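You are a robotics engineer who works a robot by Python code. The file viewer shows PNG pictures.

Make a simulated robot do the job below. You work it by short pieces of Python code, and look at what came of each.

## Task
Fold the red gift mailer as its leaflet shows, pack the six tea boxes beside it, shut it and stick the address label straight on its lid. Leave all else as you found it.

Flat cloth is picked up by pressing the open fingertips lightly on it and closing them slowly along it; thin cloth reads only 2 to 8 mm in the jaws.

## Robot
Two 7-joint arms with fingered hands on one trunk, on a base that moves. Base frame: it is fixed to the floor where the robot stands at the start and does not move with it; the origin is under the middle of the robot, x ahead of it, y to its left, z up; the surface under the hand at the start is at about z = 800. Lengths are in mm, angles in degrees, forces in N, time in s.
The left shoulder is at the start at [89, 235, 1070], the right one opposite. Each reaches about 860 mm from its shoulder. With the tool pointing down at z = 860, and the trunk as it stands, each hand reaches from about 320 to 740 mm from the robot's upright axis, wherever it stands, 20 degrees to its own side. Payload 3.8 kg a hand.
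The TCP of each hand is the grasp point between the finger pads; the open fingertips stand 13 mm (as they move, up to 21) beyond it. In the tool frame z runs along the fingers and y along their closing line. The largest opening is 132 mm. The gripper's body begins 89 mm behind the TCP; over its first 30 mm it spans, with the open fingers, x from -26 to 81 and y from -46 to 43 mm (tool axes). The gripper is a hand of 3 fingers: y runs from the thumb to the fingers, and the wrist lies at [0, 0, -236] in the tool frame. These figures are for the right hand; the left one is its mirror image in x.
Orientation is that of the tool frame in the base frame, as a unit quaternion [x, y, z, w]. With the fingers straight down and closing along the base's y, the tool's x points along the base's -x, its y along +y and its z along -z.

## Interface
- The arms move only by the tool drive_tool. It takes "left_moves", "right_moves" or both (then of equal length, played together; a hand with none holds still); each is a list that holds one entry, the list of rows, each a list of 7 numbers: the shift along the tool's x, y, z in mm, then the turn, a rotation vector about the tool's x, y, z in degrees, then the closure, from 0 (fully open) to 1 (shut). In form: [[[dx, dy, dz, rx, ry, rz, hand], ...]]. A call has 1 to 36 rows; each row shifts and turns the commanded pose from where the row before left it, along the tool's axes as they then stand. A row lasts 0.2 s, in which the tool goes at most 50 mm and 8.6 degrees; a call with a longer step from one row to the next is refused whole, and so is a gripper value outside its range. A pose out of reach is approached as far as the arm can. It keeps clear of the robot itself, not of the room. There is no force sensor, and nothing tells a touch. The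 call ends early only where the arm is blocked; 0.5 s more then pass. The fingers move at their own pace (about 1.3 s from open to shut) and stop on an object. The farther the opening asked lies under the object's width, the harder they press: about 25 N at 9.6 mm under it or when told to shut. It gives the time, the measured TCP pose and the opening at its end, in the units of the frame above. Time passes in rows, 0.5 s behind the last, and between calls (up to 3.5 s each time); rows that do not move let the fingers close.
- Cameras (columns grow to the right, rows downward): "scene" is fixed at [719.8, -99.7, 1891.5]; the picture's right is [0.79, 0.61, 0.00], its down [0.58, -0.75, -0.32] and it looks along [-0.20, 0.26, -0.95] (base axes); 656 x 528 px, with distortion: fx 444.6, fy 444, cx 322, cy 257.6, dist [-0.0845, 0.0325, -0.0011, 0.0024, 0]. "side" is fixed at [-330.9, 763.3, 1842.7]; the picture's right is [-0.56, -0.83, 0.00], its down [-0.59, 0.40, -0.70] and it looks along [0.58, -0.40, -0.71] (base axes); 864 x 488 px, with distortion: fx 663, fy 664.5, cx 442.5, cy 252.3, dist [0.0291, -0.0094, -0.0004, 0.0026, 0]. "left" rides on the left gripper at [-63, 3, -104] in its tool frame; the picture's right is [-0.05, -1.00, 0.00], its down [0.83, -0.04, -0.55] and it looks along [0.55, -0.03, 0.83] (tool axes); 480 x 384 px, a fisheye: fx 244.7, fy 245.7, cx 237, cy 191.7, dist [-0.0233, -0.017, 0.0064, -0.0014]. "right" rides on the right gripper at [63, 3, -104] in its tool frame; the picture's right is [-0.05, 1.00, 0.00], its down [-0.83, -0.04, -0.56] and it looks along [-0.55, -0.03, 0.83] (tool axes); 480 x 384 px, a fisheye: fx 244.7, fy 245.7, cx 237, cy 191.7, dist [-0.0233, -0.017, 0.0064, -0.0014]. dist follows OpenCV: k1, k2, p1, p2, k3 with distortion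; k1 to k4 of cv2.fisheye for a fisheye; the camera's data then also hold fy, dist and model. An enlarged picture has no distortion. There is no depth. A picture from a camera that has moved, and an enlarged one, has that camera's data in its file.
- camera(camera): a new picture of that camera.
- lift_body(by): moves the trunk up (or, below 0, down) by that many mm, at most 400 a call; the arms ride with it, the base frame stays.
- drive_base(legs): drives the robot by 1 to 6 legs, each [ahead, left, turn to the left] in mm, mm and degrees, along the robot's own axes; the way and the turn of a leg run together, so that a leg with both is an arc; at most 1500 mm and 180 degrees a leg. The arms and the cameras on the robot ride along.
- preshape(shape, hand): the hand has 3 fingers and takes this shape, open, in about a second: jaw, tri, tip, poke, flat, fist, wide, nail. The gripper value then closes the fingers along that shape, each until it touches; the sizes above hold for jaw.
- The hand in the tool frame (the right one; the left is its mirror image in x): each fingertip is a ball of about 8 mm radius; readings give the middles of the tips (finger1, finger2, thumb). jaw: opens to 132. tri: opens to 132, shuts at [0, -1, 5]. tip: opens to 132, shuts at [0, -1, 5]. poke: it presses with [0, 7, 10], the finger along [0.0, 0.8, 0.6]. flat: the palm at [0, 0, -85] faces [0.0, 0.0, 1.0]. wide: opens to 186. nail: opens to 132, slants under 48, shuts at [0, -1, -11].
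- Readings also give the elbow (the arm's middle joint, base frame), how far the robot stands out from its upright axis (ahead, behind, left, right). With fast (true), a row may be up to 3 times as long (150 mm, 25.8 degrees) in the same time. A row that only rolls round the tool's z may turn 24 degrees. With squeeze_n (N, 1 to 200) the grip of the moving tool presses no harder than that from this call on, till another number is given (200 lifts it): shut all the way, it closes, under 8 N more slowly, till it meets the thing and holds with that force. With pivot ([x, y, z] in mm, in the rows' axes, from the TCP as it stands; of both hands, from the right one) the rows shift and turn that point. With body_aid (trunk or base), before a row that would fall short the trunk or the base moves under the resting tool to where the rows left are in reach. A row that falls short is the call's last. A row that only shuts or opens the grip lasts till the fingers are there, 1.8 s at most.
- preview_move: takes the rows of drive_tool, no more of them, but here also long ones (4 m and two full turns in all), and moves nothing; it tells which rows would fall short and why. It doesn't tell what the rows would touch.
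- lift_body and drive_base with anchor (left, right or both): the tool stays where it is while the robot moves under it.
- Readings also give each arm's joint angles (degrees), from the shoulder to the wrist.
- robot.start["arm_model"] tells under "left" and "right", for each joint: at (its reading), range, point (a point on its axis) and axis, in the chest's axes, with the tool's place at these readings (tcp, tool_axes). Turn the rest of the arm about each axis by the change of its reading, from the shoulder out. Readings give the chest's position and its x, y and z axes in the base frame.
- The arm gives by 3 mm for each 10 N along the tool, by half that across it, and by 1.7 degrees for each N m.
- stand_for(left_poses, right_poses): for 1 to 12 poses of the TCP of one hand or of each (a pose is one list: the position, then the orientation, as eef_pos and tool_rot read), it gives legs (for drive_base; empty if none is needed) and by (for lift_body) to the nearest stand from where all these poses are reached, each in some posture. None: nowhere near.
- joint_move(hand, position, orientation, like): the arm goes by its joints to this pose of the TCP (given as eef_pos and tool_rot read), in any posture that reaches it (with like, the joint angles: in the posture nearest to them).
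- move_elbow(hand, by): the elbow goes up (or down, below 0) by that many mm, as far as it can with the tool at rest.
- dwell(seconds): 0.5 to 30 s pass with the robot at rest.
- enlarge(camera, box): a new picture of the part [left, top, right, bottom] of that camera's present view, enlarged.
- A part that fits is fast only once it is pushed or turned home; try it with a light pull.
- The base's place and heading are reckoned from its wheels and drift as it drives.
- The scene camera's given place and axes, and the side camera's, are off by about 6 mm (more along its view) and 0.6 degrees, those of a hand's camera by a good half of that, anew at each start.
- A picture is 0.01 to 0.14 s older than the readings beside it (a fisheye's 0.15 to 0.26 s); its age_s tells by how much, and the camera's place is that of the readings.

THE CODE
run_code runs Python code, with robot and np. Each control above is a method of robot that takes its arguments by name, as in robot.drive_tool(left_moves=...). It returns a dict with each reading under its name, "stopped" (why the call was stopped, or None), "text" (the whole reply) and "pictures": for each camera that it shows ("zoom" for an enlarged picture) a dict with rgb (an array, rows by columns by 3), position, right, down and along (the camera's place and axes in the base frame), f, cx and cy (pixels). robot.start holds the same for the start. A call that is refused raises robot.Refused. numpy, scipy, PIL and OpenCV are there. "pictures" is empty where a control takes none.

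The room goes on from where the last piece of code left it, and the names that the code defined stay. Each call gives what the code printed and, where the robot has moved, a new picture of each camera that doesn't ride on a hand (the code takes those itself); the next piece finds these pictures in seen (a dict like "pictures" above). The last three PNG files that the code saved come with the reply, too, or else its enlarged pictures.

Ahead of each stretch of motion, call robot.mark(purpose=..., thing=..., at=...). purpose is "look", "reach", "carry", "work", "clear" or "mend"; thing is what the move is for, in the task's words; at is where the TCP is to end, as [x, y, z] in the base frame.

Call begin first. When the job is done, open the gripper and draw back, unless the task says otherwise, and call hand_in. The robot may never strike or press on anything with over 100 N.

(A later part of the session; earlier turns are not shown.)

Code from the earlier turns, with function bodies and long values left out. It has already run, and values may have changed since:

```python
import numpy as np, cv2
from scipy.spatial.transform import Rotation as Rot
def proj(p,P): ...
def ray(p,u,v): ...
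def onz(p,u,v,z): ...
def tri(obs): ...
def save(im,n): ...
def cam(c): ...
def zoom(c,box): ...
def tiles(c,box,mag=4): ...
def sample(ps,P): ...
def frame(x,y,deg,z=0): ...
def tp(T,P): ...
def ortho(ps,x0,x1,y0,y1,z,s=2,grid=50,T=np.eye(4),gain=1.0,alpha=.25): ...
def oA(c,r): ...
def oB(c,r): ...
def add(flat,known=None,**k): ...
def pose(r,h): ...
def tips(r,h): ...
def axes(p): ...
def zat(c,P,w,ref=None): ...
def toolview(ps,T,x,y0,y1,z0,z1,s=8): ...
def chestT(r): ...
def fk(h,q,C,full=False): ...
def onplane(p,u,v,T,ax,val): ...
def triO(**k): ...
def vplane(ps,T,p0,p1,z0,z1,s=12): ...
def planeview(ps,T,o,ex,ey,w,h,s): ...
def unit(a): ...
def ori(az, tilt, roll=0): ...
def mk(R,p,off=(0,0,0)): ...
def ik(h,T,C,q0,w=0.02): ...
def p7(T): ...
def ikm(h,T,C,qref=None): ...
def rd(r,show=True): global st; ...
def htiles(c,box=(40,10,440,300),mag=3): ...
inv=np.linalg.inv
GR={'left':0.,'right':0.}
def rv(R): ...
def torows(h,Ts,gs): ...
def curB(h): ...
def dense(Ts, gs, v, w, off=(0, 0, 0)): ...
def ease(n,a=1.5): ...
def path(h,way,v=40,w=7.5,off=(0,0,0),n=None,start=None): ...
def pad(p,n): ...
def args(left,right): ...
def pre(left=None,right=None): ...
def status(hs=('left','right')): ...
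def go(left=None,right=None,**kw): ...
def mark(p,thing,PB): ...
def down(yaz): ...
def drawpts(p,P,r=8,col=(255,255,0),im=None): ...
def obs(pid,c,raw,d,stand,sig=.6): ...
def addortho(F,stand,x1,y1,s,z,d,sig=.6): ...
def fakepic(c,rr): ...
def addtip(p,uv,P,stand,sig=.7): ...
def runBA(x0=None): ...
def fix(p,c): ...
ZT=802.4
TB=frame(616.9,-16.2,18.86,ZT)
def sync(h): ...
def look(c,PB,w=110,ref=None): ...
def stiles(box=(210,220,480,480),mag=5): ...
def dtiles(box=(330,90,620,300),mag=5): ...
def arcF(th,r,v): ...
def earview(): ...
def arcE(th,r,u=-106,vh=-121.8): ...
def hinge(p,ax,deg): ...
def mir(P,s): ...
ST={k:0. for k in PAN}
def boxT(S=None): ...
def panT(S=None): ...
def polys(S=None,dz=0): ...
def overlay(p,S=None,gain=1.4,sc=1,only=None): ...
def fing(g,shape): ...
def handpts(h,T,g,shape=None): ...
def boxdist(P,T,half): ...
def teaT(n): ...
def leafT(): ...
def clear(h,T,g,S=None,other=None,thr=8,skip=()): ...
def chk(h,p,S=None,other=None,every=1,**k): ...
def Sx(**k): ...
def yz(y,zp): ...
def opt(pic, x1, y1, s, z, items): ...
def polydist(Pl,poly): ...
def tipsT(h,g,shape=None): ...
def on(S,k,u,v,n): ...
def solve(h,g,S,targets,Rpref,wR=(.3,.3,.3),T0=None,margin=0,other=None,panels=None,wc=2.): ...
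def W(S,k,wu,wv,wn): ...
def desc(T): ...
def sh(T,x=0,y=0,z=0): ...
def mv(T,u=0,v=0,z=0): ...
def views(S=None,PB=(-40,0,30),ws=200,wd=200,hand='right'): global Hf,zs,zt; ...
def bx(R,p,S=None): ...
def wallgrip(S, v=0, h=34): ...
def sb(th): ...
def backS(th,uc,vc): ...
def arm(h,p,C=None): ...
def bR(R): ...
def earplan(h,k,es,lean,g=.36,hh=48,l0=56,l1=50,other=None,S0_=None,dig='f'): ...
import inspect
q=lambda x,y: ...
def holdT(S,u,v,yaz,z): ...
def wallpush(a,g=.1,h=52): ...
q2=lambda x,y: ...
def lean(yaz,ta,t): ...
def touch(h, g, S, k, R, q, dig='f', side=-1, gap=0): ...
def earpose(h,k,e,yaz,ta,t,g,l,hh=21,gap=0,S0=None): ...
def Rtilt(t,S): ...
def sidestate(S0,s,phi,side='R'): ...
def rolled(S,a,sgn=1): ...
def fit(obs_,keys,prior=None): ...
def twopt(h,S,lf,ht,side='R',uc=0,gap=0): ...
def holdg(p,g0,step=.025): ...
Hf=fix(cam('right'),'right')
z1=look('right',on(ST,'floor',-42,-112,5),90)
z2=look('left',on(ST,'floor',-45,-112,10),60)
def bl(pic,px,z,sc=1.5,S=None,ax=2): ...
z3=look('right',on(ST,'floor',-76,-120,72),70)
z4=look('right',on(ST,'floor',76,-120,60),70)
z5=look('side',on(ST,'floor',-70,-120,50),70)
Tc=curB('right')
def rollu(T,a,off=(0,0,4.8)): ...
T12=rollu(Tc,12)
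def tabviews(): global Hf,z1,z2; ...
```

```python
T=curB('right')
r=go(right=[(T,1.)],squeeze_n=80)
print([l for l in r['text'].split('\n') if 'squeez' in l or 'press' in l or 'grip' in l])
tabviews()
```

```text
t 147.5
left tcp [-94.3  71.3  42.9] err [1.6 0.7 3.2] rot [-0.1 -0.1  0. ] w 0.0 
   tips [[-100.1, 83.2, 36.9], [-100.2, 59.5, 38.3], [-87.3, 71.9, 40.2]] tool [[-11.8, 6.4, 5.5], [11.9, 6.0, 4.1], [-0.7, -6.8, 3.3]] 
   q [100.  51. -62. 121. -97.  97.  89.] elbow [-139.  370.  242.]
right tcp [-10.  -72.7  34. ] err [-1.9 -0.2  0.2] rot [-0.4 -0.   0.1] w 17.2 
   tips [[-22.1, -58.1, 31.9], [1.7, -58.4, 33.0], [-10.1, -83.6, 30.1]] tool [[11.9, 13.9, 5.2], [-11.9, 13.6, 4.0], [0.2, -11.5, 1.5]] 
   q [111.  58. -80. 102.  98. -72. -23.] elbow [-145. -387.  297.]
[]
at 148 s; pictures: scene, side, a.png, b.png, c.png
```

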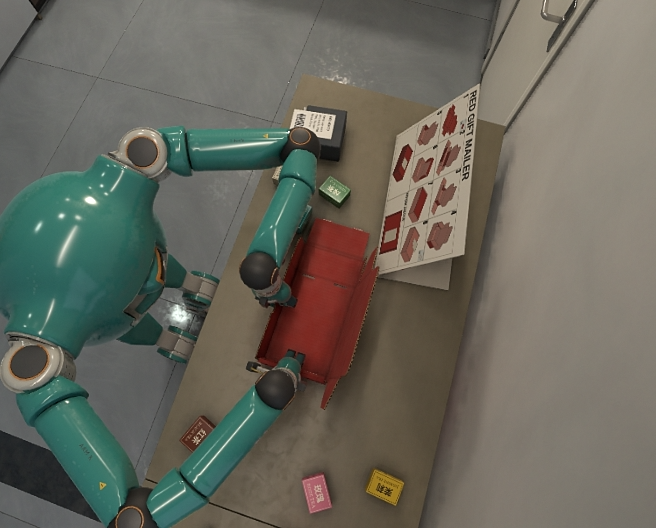

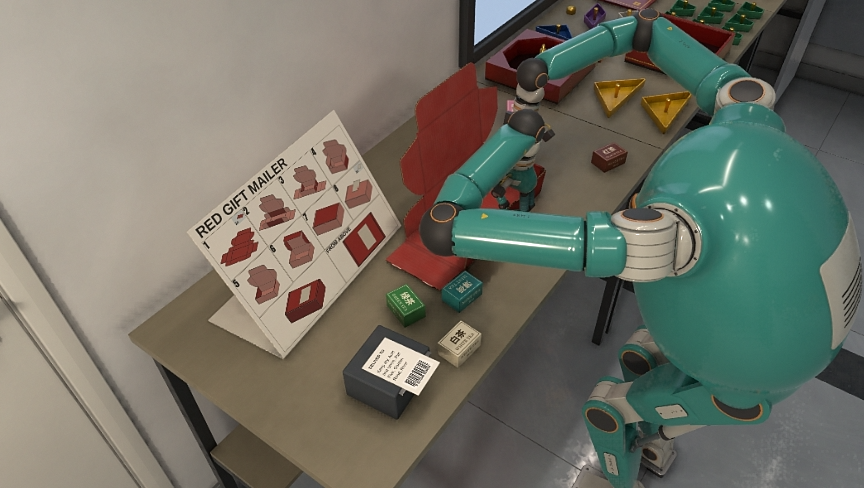

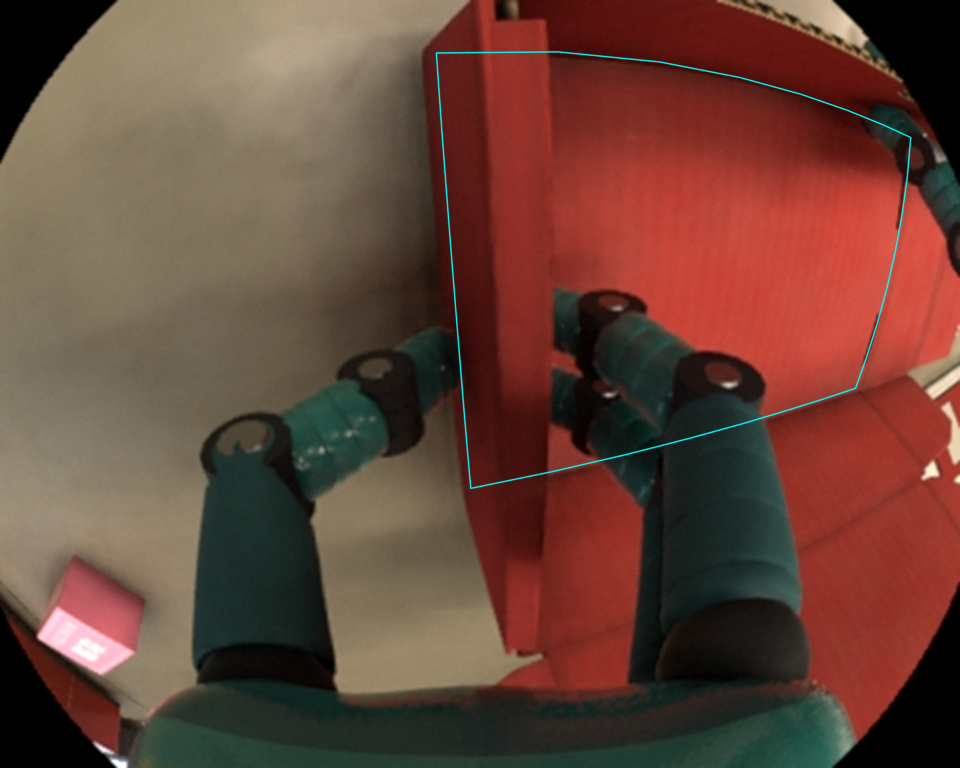

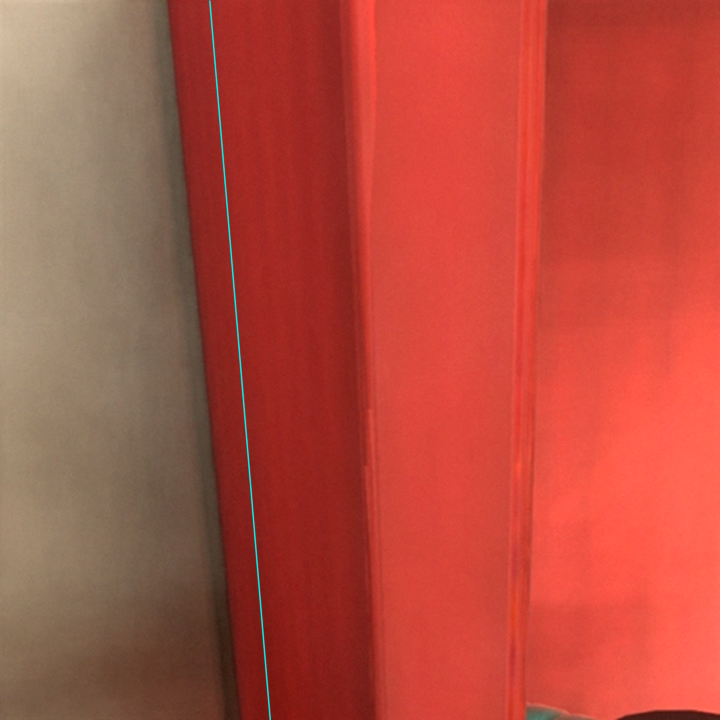

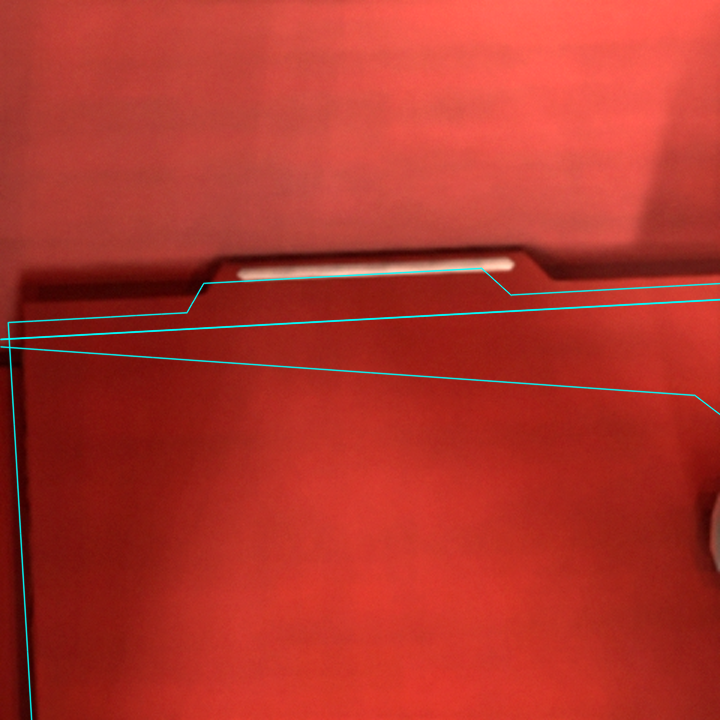

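```python
Tlo=mk(bR(ori(90,-2)),[-8.5,-71.5,11.2],[0,0,4.8])
T=curB('right')
pr=[(T,.83),(T,.83)]+path('right',[Tlo],v=8,w=4.5,start=(T,.83))+[(Tlo,1.)]
chk('right',pr[-2:-1],ST,thr=3)
mark('work','right inner flap of the mailer, tabs into the slots',Tlo)
go(right=pr,squeeze_n=45)
tabviews()
```

```text
0 {'floor:f1tip': 1.3, 'floor:f2tip': 1.3}
t 150.6
left tcp [-95.1  72.2  42.3] err [0.8 1.6 2.6] rot [-0.1 -0.1  0. ] w 0.0 
   tips [[-100.8, 84.1, 36.3], [-100.9, 60.4, 37.7], [-88.0, 72.8, 39.6]] tool [[-11.8, 6.4, 5.5], [11.9, 6.0, 4.1], [-0.7, -6.8, 3.3]] 
   q [100.  51. -62. 121. -97.  97.  89.] elbow [-139.  370.  242.]
right tcp [-11.3 -72.7  16.2] err [-2.8 -1.4  0.2] rot [-0.2  0.   0.1] w 15.7 
   tips [[-23.1, -62.6, 13.3], [0.4, -62.7, 13.3], [-11.4, -84.3, 15.1]] tool [[11.7, 10.4, 2.5], [-11.8, 10.0, 2.5], [0.2, -11.5, 1.5]] 
   q [115.  49. -85.  97.  94. -82. -17.] elbow [-123. -336.  304.]
at 151 s; pictures: scene, side, a.png, b.png, c.png
```

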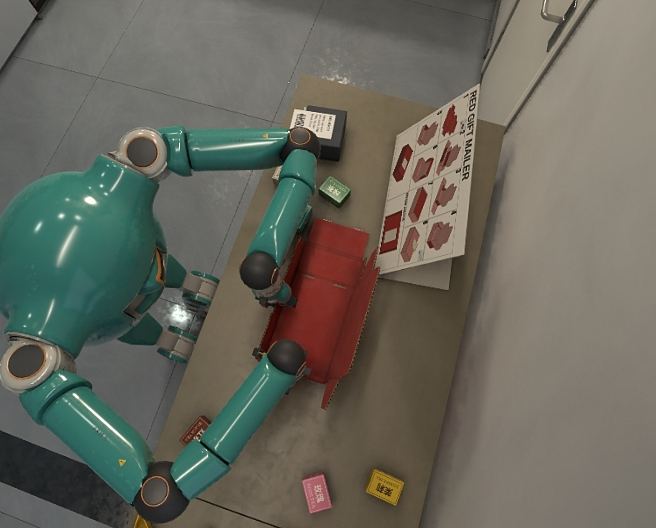

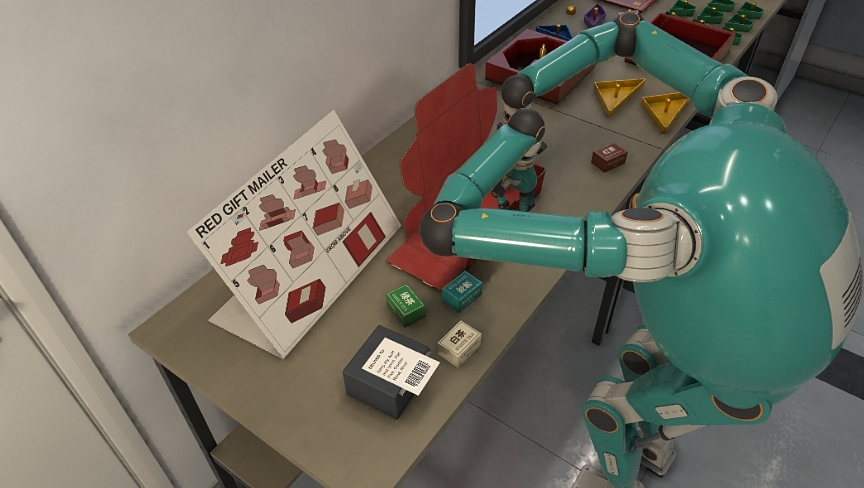

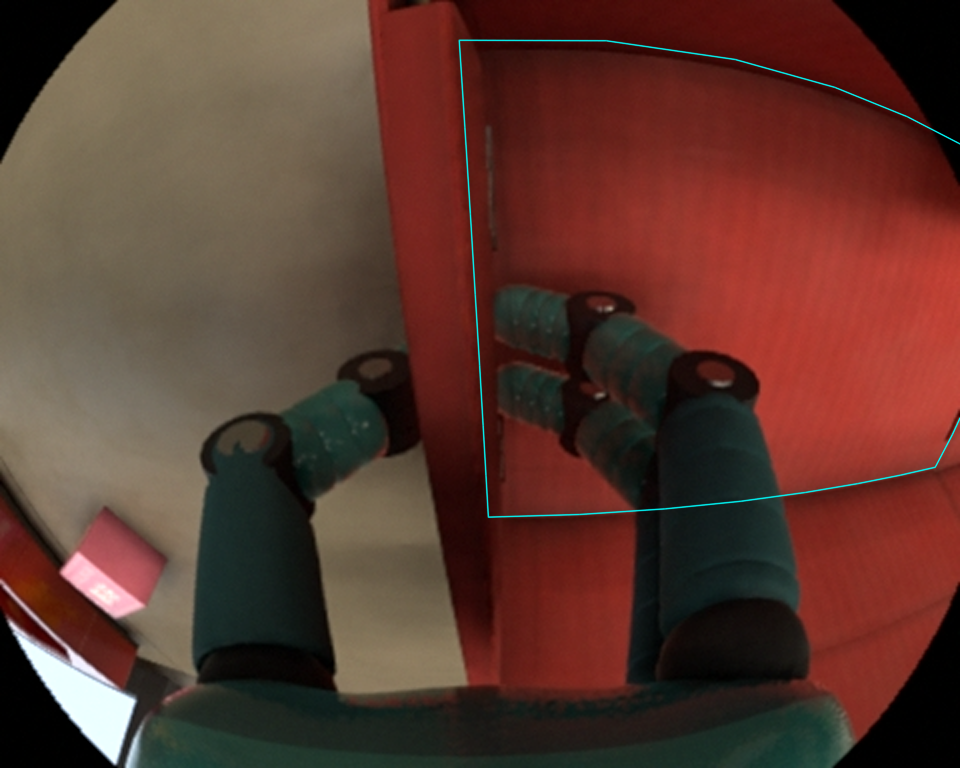

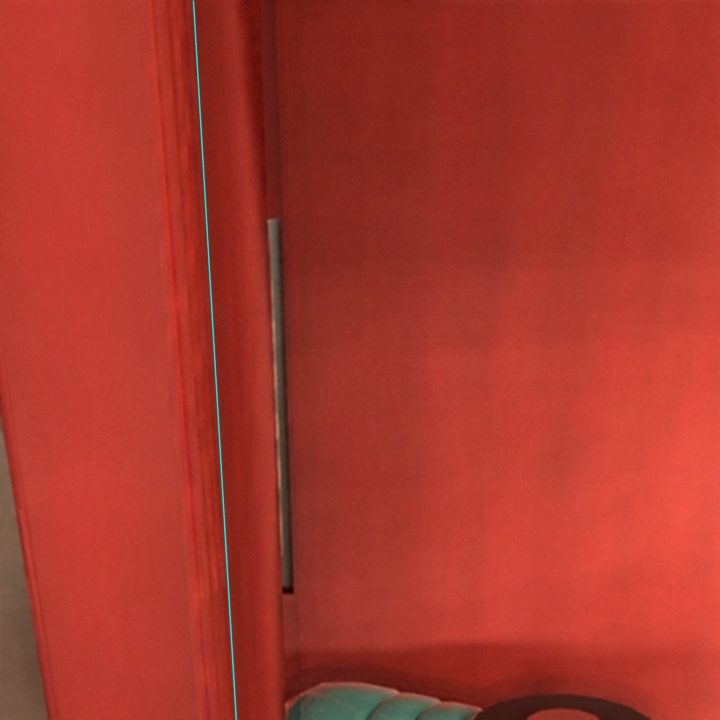

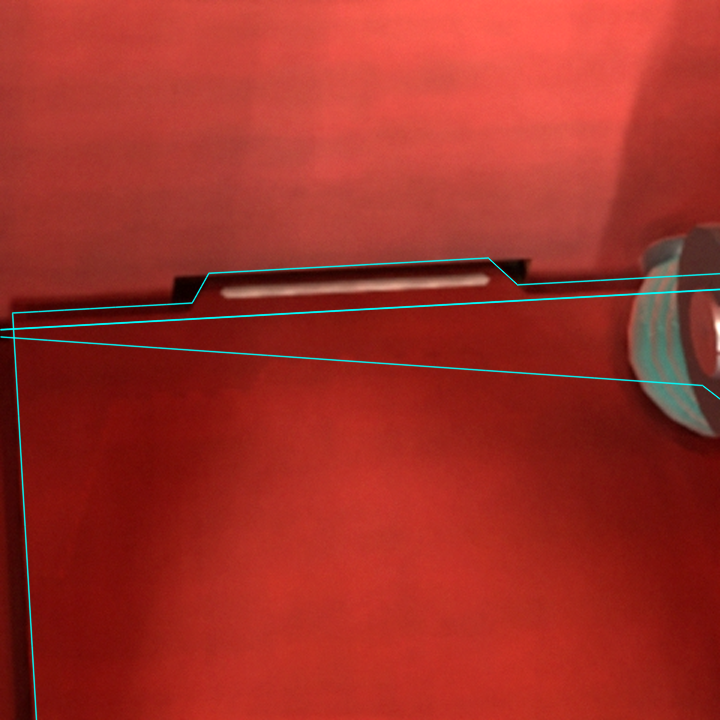

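```python
T=mv(rollu(curB('right'),-6),0,0,-3)
go(right=path('right',[T],v=3,w=2.5))
go(right=[(T,1.)])
tabviews()
```

```text
t 151.7
left tcp [-95.2  72.2  42.4] err [0.7 1.6 2.7] rot [ 0.1 -0.3  0.1] w 0.0 
   tips [[-100.9, 84.1, 36.4], [-101.0, 60.4, 37.8], [-88.1, 72.8, 39.7]] tool [[-11.8, 6.4, 5.5], [11.9, 6.0, 4.1], [-0.7, -6.8, 3.3]] 
   q [100.  51. -62. 121. -97.  97.  89.] elbow [-139.  370.  242.]
right tcp [ -9.7 -72.4  15.3] err [-1.2 -1.6  2.3] rot [ 0.2 -0.2  0. ] w 14.7 
   tips [[-21.2, -64.5, 10.8], [2.5, -64.4, 11.3], [-9.1, -84.6, 15.4]] tool [[11.4, 8.6, 3.3], [-12.3, 8.4, 2.9], [-0.5, -12.1, 1.6]] 
   q [117.  45. -87.  94.  93. -86. -16.] elbow [-117. -313.  305.]
t 152.1
left tcp [-95.1  72.3  42.3] err [0.8 1.7 2.6] rot [ 0.1 -0.2  0.1] w 0.0 
   tips [[-100.9, 84.2, 36.3], [-101.0, 60.5, 37.7], [-88.1, 72.9, 39.6]] tool [[-11.8, 6.4, 5.5], [11.9, 6.0, 4.1], [-0.7, -6.8, 3.3]] 
   q [100.  51. -62. 121. -97.  97.  89.] elbow [-139.  370.  242.]
right tcp [ -9.8 -72.4  15.3] err [-1.3 -1.6  2.3] rot [-0.2 -0.2  0. ] w 14.7 
   tips [[-21.3, -64.5, 10.8], [2.4, -64.4, 11.3], [-9.2, -84.6, 15.4]] tool [[11.4, 8.6, 3.3], [-12.3, 8.4, 2.9], [-0.5, -12.1, 1.6]] 
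   q [117.  45. -87.  94.  93. -86. -16.] elbow [-117. -312.  307.]
at 152 s; pictures: scene, side, a.png, b.png, c.png
```

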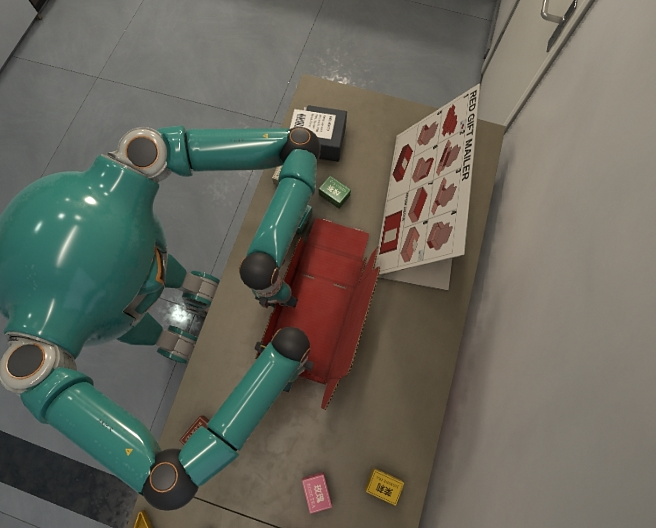

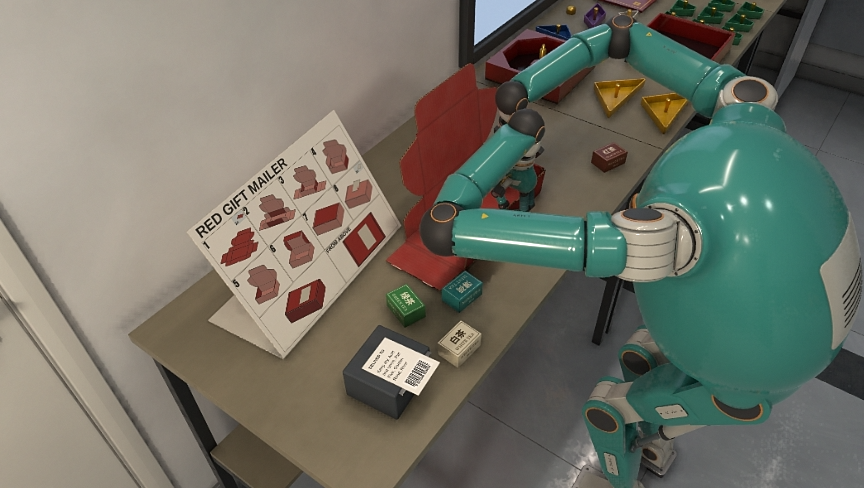

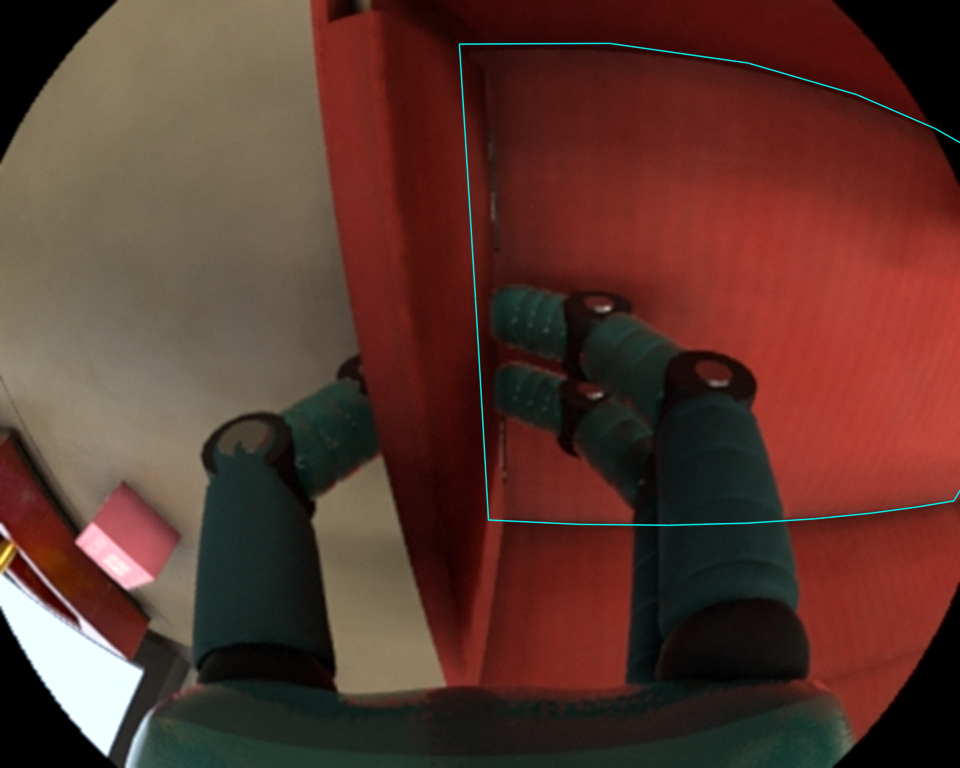

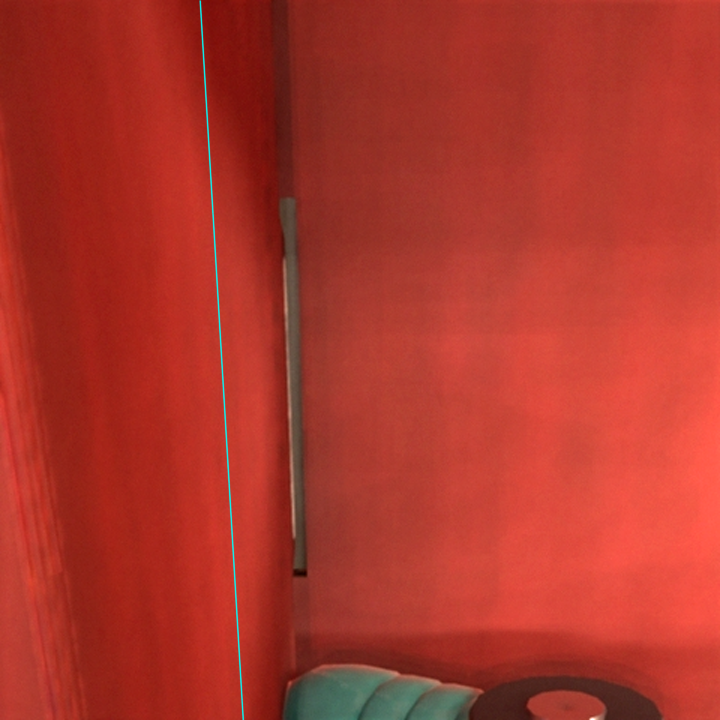

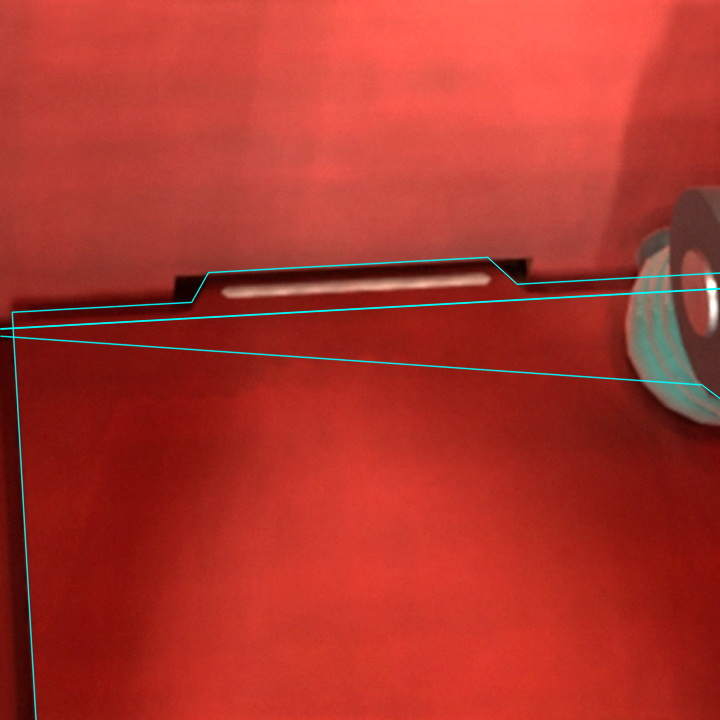

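```python
z2=look('left',on(ST,'floor',-42,-116,2),42)
from PIL import Image
def bright(p,g=2.2,sc=2):
    a=np.clip(p['rgb'].astype(float)*g,0,255).astype(np.uint8);return np.array(Image.fromarray(a).resize((int(a.shape[1]*sc),int(a.shape[0]*sc)),Image.BICUBIC))
save(bright(z2,2.6),'a')
z1=look('right',on(ST,'floor',-50,-116,2),80);save(bright(z1,2.4),'b')
z1=look('right',on(ST,'floor',45,-116,2),70);save(bright(z1,2.4),'c')
```

```text
at 152 s; pictures: a.png, b.png, c.png
```

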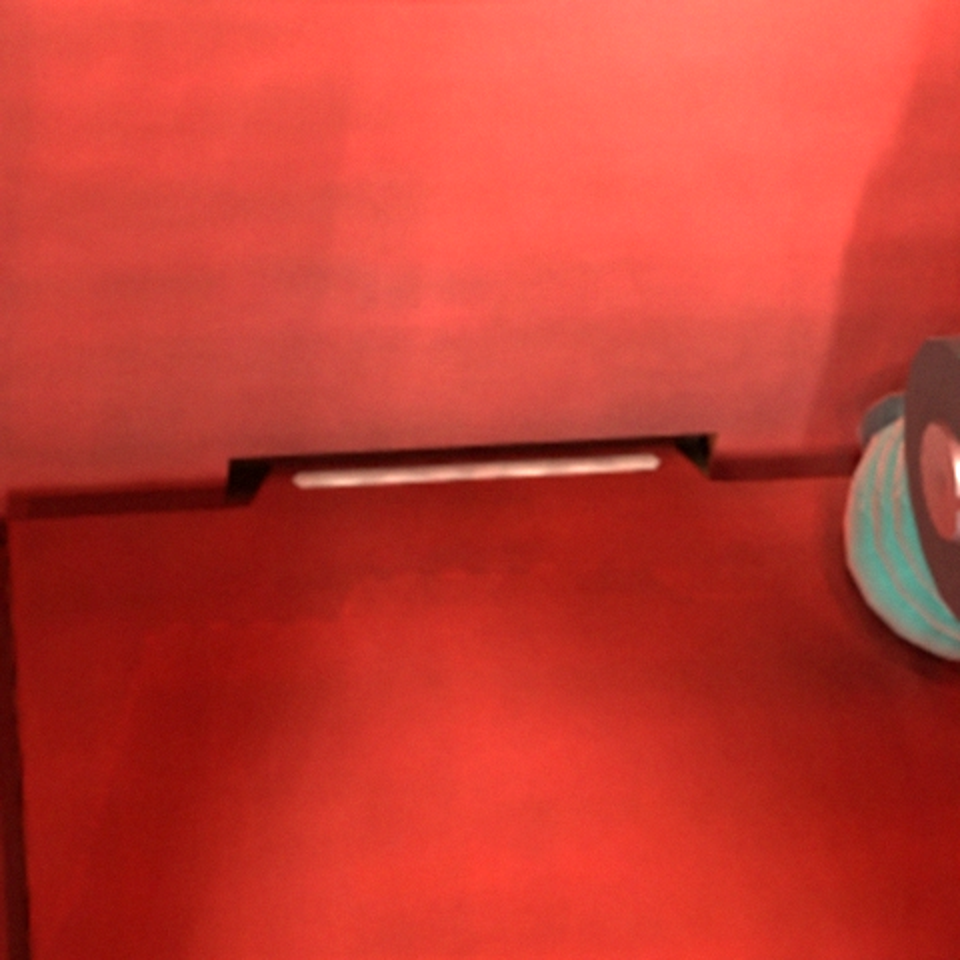

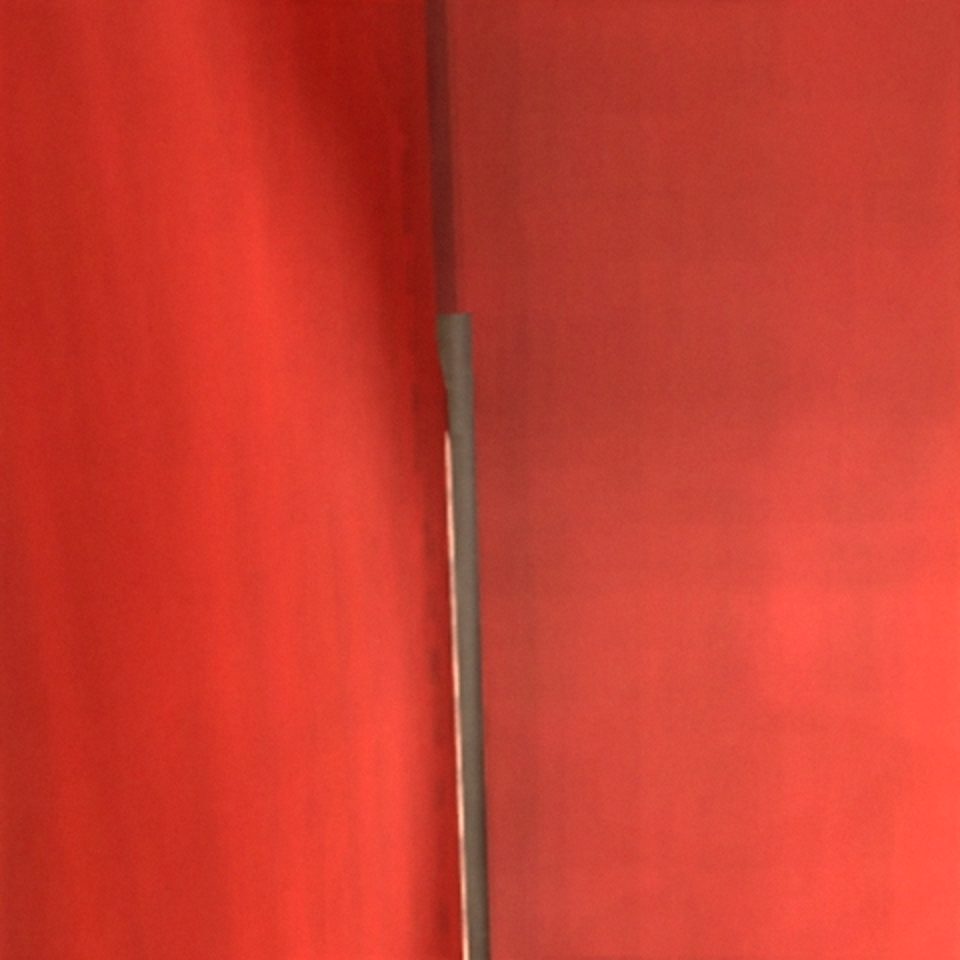

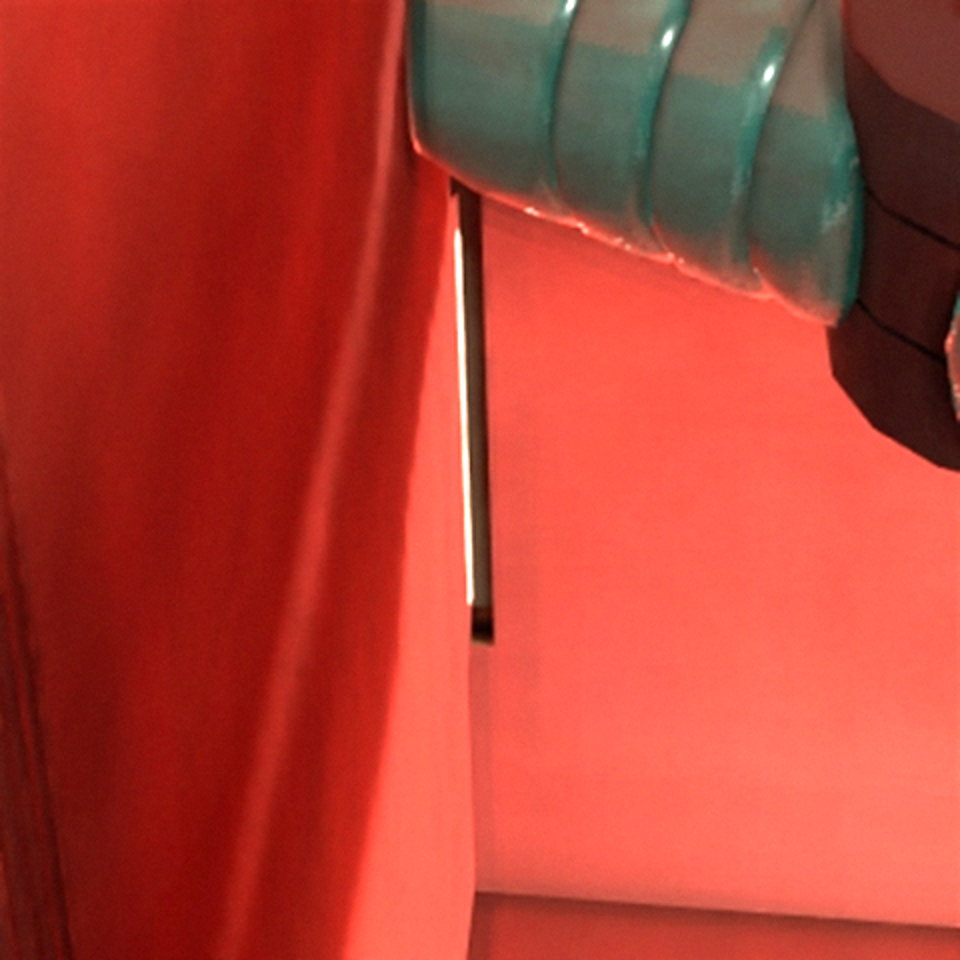

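```python
T=mv(curB('right'),0,0,2)
mark('clear','right side wall of the mailer',T)
go(right=[(T,.85),(T,.7),(mv(T,0,0,8),.62)])
go(right=[(mv(T,0,0,16),.62)])
z2=look('left',on(ST,'floor',-42,-116,2),42);save(bright(z2,2.6),'a')
z1=look('right',on(ST,'floor',-42,-116,2),100);save(bright(z1,2.4),'b')
Hf=fix(cam('right'),'right');save(overlay(Hf,ST,sc=2,only=['floor']),'c')
```

```text
t 153.8
left tcp [-95.3  71.3  42.1] err [0.6 0.7 2.4] rot [-0.1 -0.1  0. ] w 0.0 
   tips [[-101.7, 84.0, 37.5], [-101.1, 59.5, 37.5], [-88.2, 71.9, 39.4]] tool [[-12.6, 7.0, 4.0], [11.9, 6.0, 4.1], [-0.7, -6.8, 3.3]] 
   q [100.  51. -62. 121. -97.  97.  89.] elbow [-139.  370.  242.]
right tcp [-10.4 -70.3  20.3] err [-1.9  0.5 -2.7] rot [-0.1 -0.1  0.1] w 60.2 
   tips [[-22.8, -28.5, 9.4], [2.1, -28.4, 9.2], [-10.5, -104.3, 21.2]] tool [[12.0, 43.1, 4.9], [-12.9, 42.9, 5.2], [0.5, -33.8, 3.9]] 
   q [117.  45. -87.  94.  94. -87. -16.] elbow [-116. -313.  307.]
t 154.6
left tcp [-94.7  69.   41. ] err [ 1.2 -1.6  1.3] rot [-0.2 -0.2 -0.1] w 0.0 
   tips [[-101.1, 81.7, 36.4], [-101.7, 56.9, 36.7], [-87.2, 69.2, 39.2]] tool [[-12.6, 7.0, 4.0], [12.2, 7.1, 3.8], [-0.3, -7.3, 2.4]] 
   q [100.  51. -62. 121. -97.  97.  89.] elbow [-137.  369.  239.]
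right tcp [-11.6 -70.   29.4] err [-3.   0.8 -1.6] rot [-0.  -0.1  0.2] w 51.4 
   tips [[-23.9, -36.0, 18.7], [-0.7, -38.1, 19.8], [-11.6, -104.0, 30.3]] tool [[11.9, 35.3, 5.8], [-11.3, 32.8, 5.1], [0.5, -33.8, 3.9]] 
   q [118.  45. -86.  95.  94. -88. -16.] elbow [-114. -311.  313.]
at 155 s; pictures: scene, side, a.png, b.png, c.png
```

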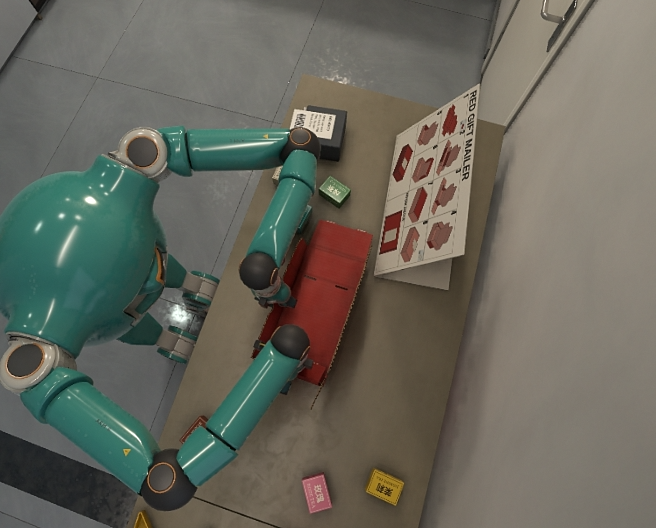

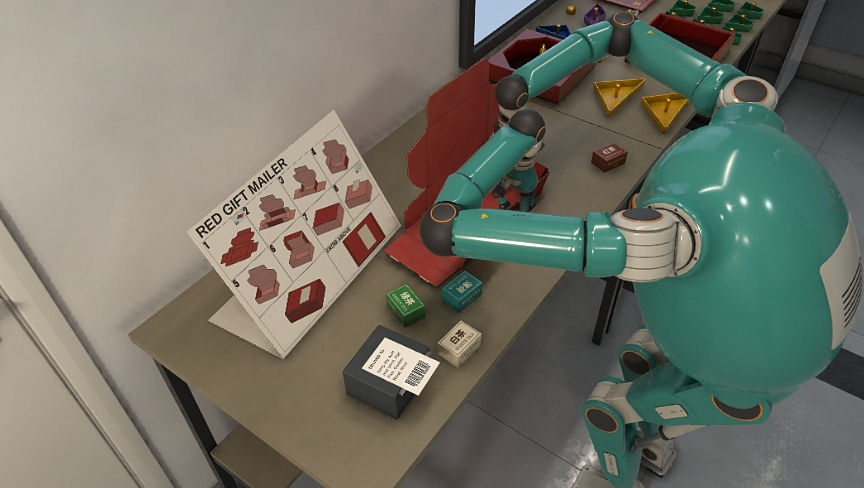

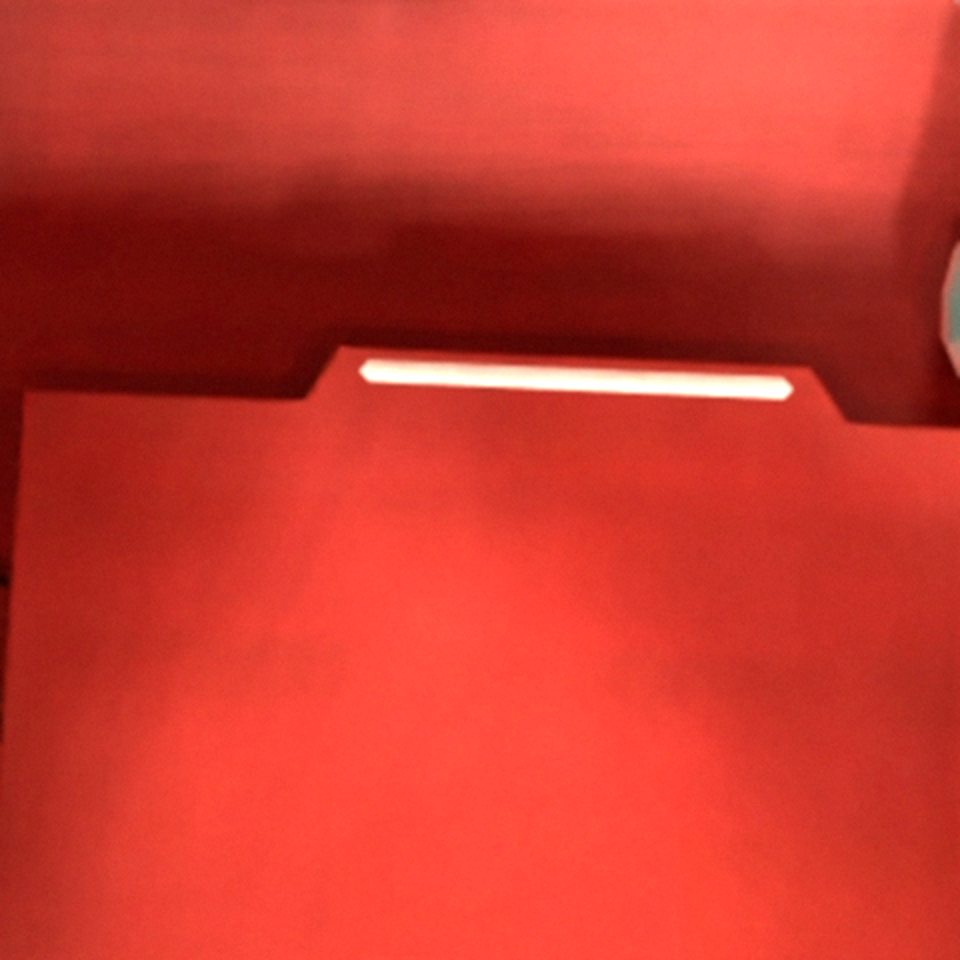

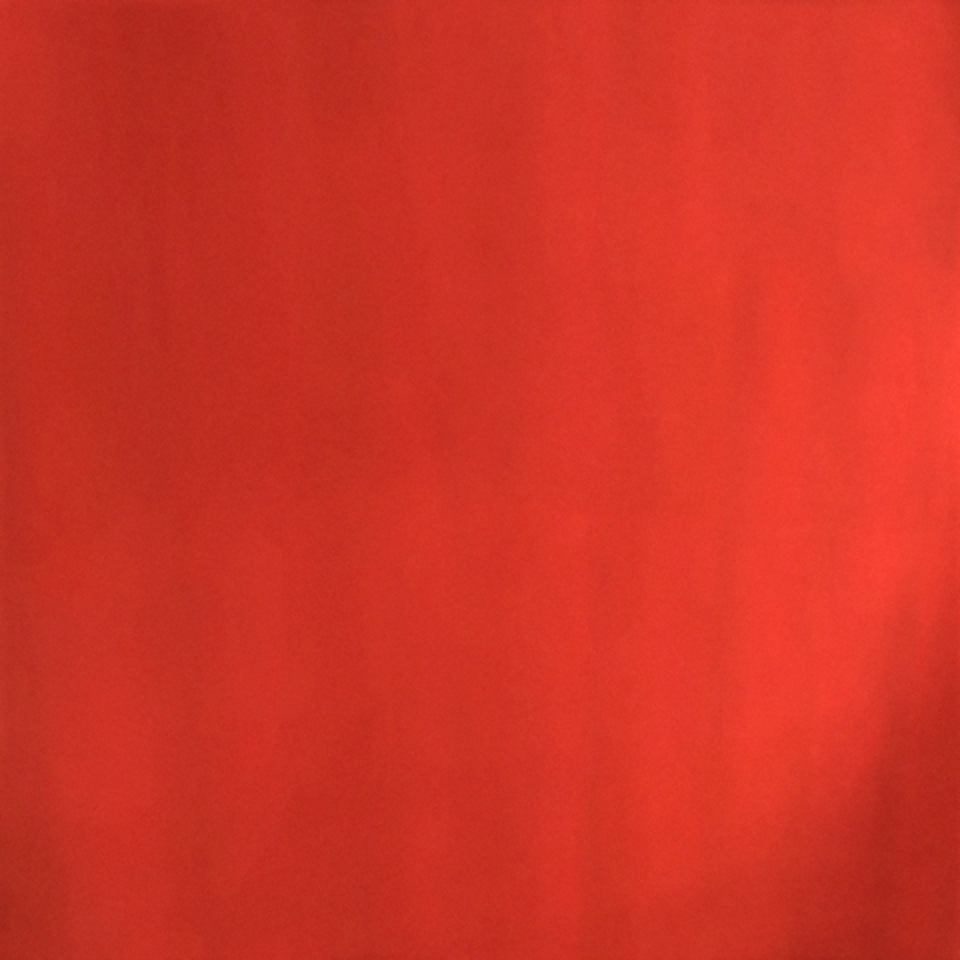

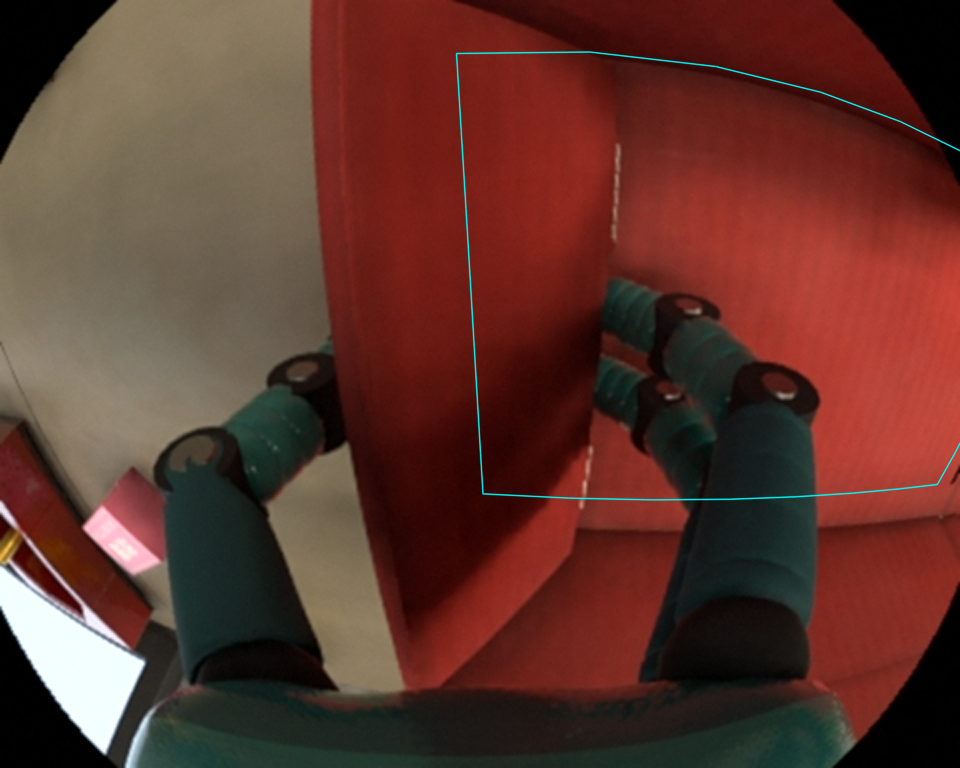

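```python
Sb=Sx(v=46.6)
Ka=[]
for s,phi,lf,ht in ((89,158,54,22),(89,168,52,21),(90,178,51,21)):
    S=sidestate(Sb,s,phi);T,g=twopt('right',S,lf,ht);Ka.append((mv(T,2,0,0),g));print(desc(T),round(g,2))
pr=holdg(path('right',Ka[:1],v=4,w=3.5),GR['right'])
pr+=holdg(path('right',Ka[1:],v=4,w=2.5,start=pr[-1]),pr[-1][1]);pr+=[(pr[-1][0],1.)]
print([round(g,2) for T,g in pr])
mark('mend','right inner flap of the mailer, tabs into the slots',pr[-1][0])
go(right=pr,squeeze_n=45)
def tabviews(c='left',side=-1):
    global Hf,z1,z2
    o='right' if c=='left' else 'left'
    z2=look(c,on(ST,'floor',-42,side*116,2),42);save(bright(z2,2.6,1.6),'a')
    z1=look(o,on(ST,'floor',-42,side*116,2),110);save(bright(z1,2.2,1.6),'b')
    Hf=fix(cam(o),o);save(overlay(Hf,ST,sc=2,only=['floor']),'c')
tabviews()
```

```text
tcp [-10. -65.  31.] tilt 9 toward 91 yaz 91 0.78
tcp [-10. -69.  29.] tilt 8 toward 91 yaz 91 0.85
tcp [-10. -73.  28.] tilt 5 toward 91 yaz 91 0.91
[0.62, 0.66, 0.69, 0.72, 0.74, 0.74, 0.78, 0.8, 0.86, 0.9, 0.9, 1.0]
t 157.6
left tcp [-95.1  72.2  42.3] err [0.8 1.6 2.6] rot [-0.  -0.2  0.1] w 0.0 
   tips [[-101.2, 84.2, 37.0], [-102.0, 60.1, 37.9], [-87.6, 72.4, 40.5]] tool [[-11.9, 6.7, 4.8], [12.2, 7.1, 3.8], [-0.3, -7.3, 2.4]] 
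   q [100.  51. -62. 121. -97.  97.  89.] elbow [-138.  367.  239.]
right tcp [-10.  -75.2  27.1] err [-1.8 -2.1 -0.8] rot [ 0.2 -0.2 -0.4] w 14.6 
   tips [[-21.6, -65.4, 26.0], [1.9, -64.2, 24.0], [-10.1, -85.9, 23.8]] tool [[11.6, 9.7, 1.9], [-11.9, 10.7, 4.1], [0.2, -10.9, 2.4]] 
   q [114.  54. -82. 100.  96. -78. -20.] elbow [-135. -365.  301.]
at 158 s; pictures: scene, side, a.png, b.png, c.png
```

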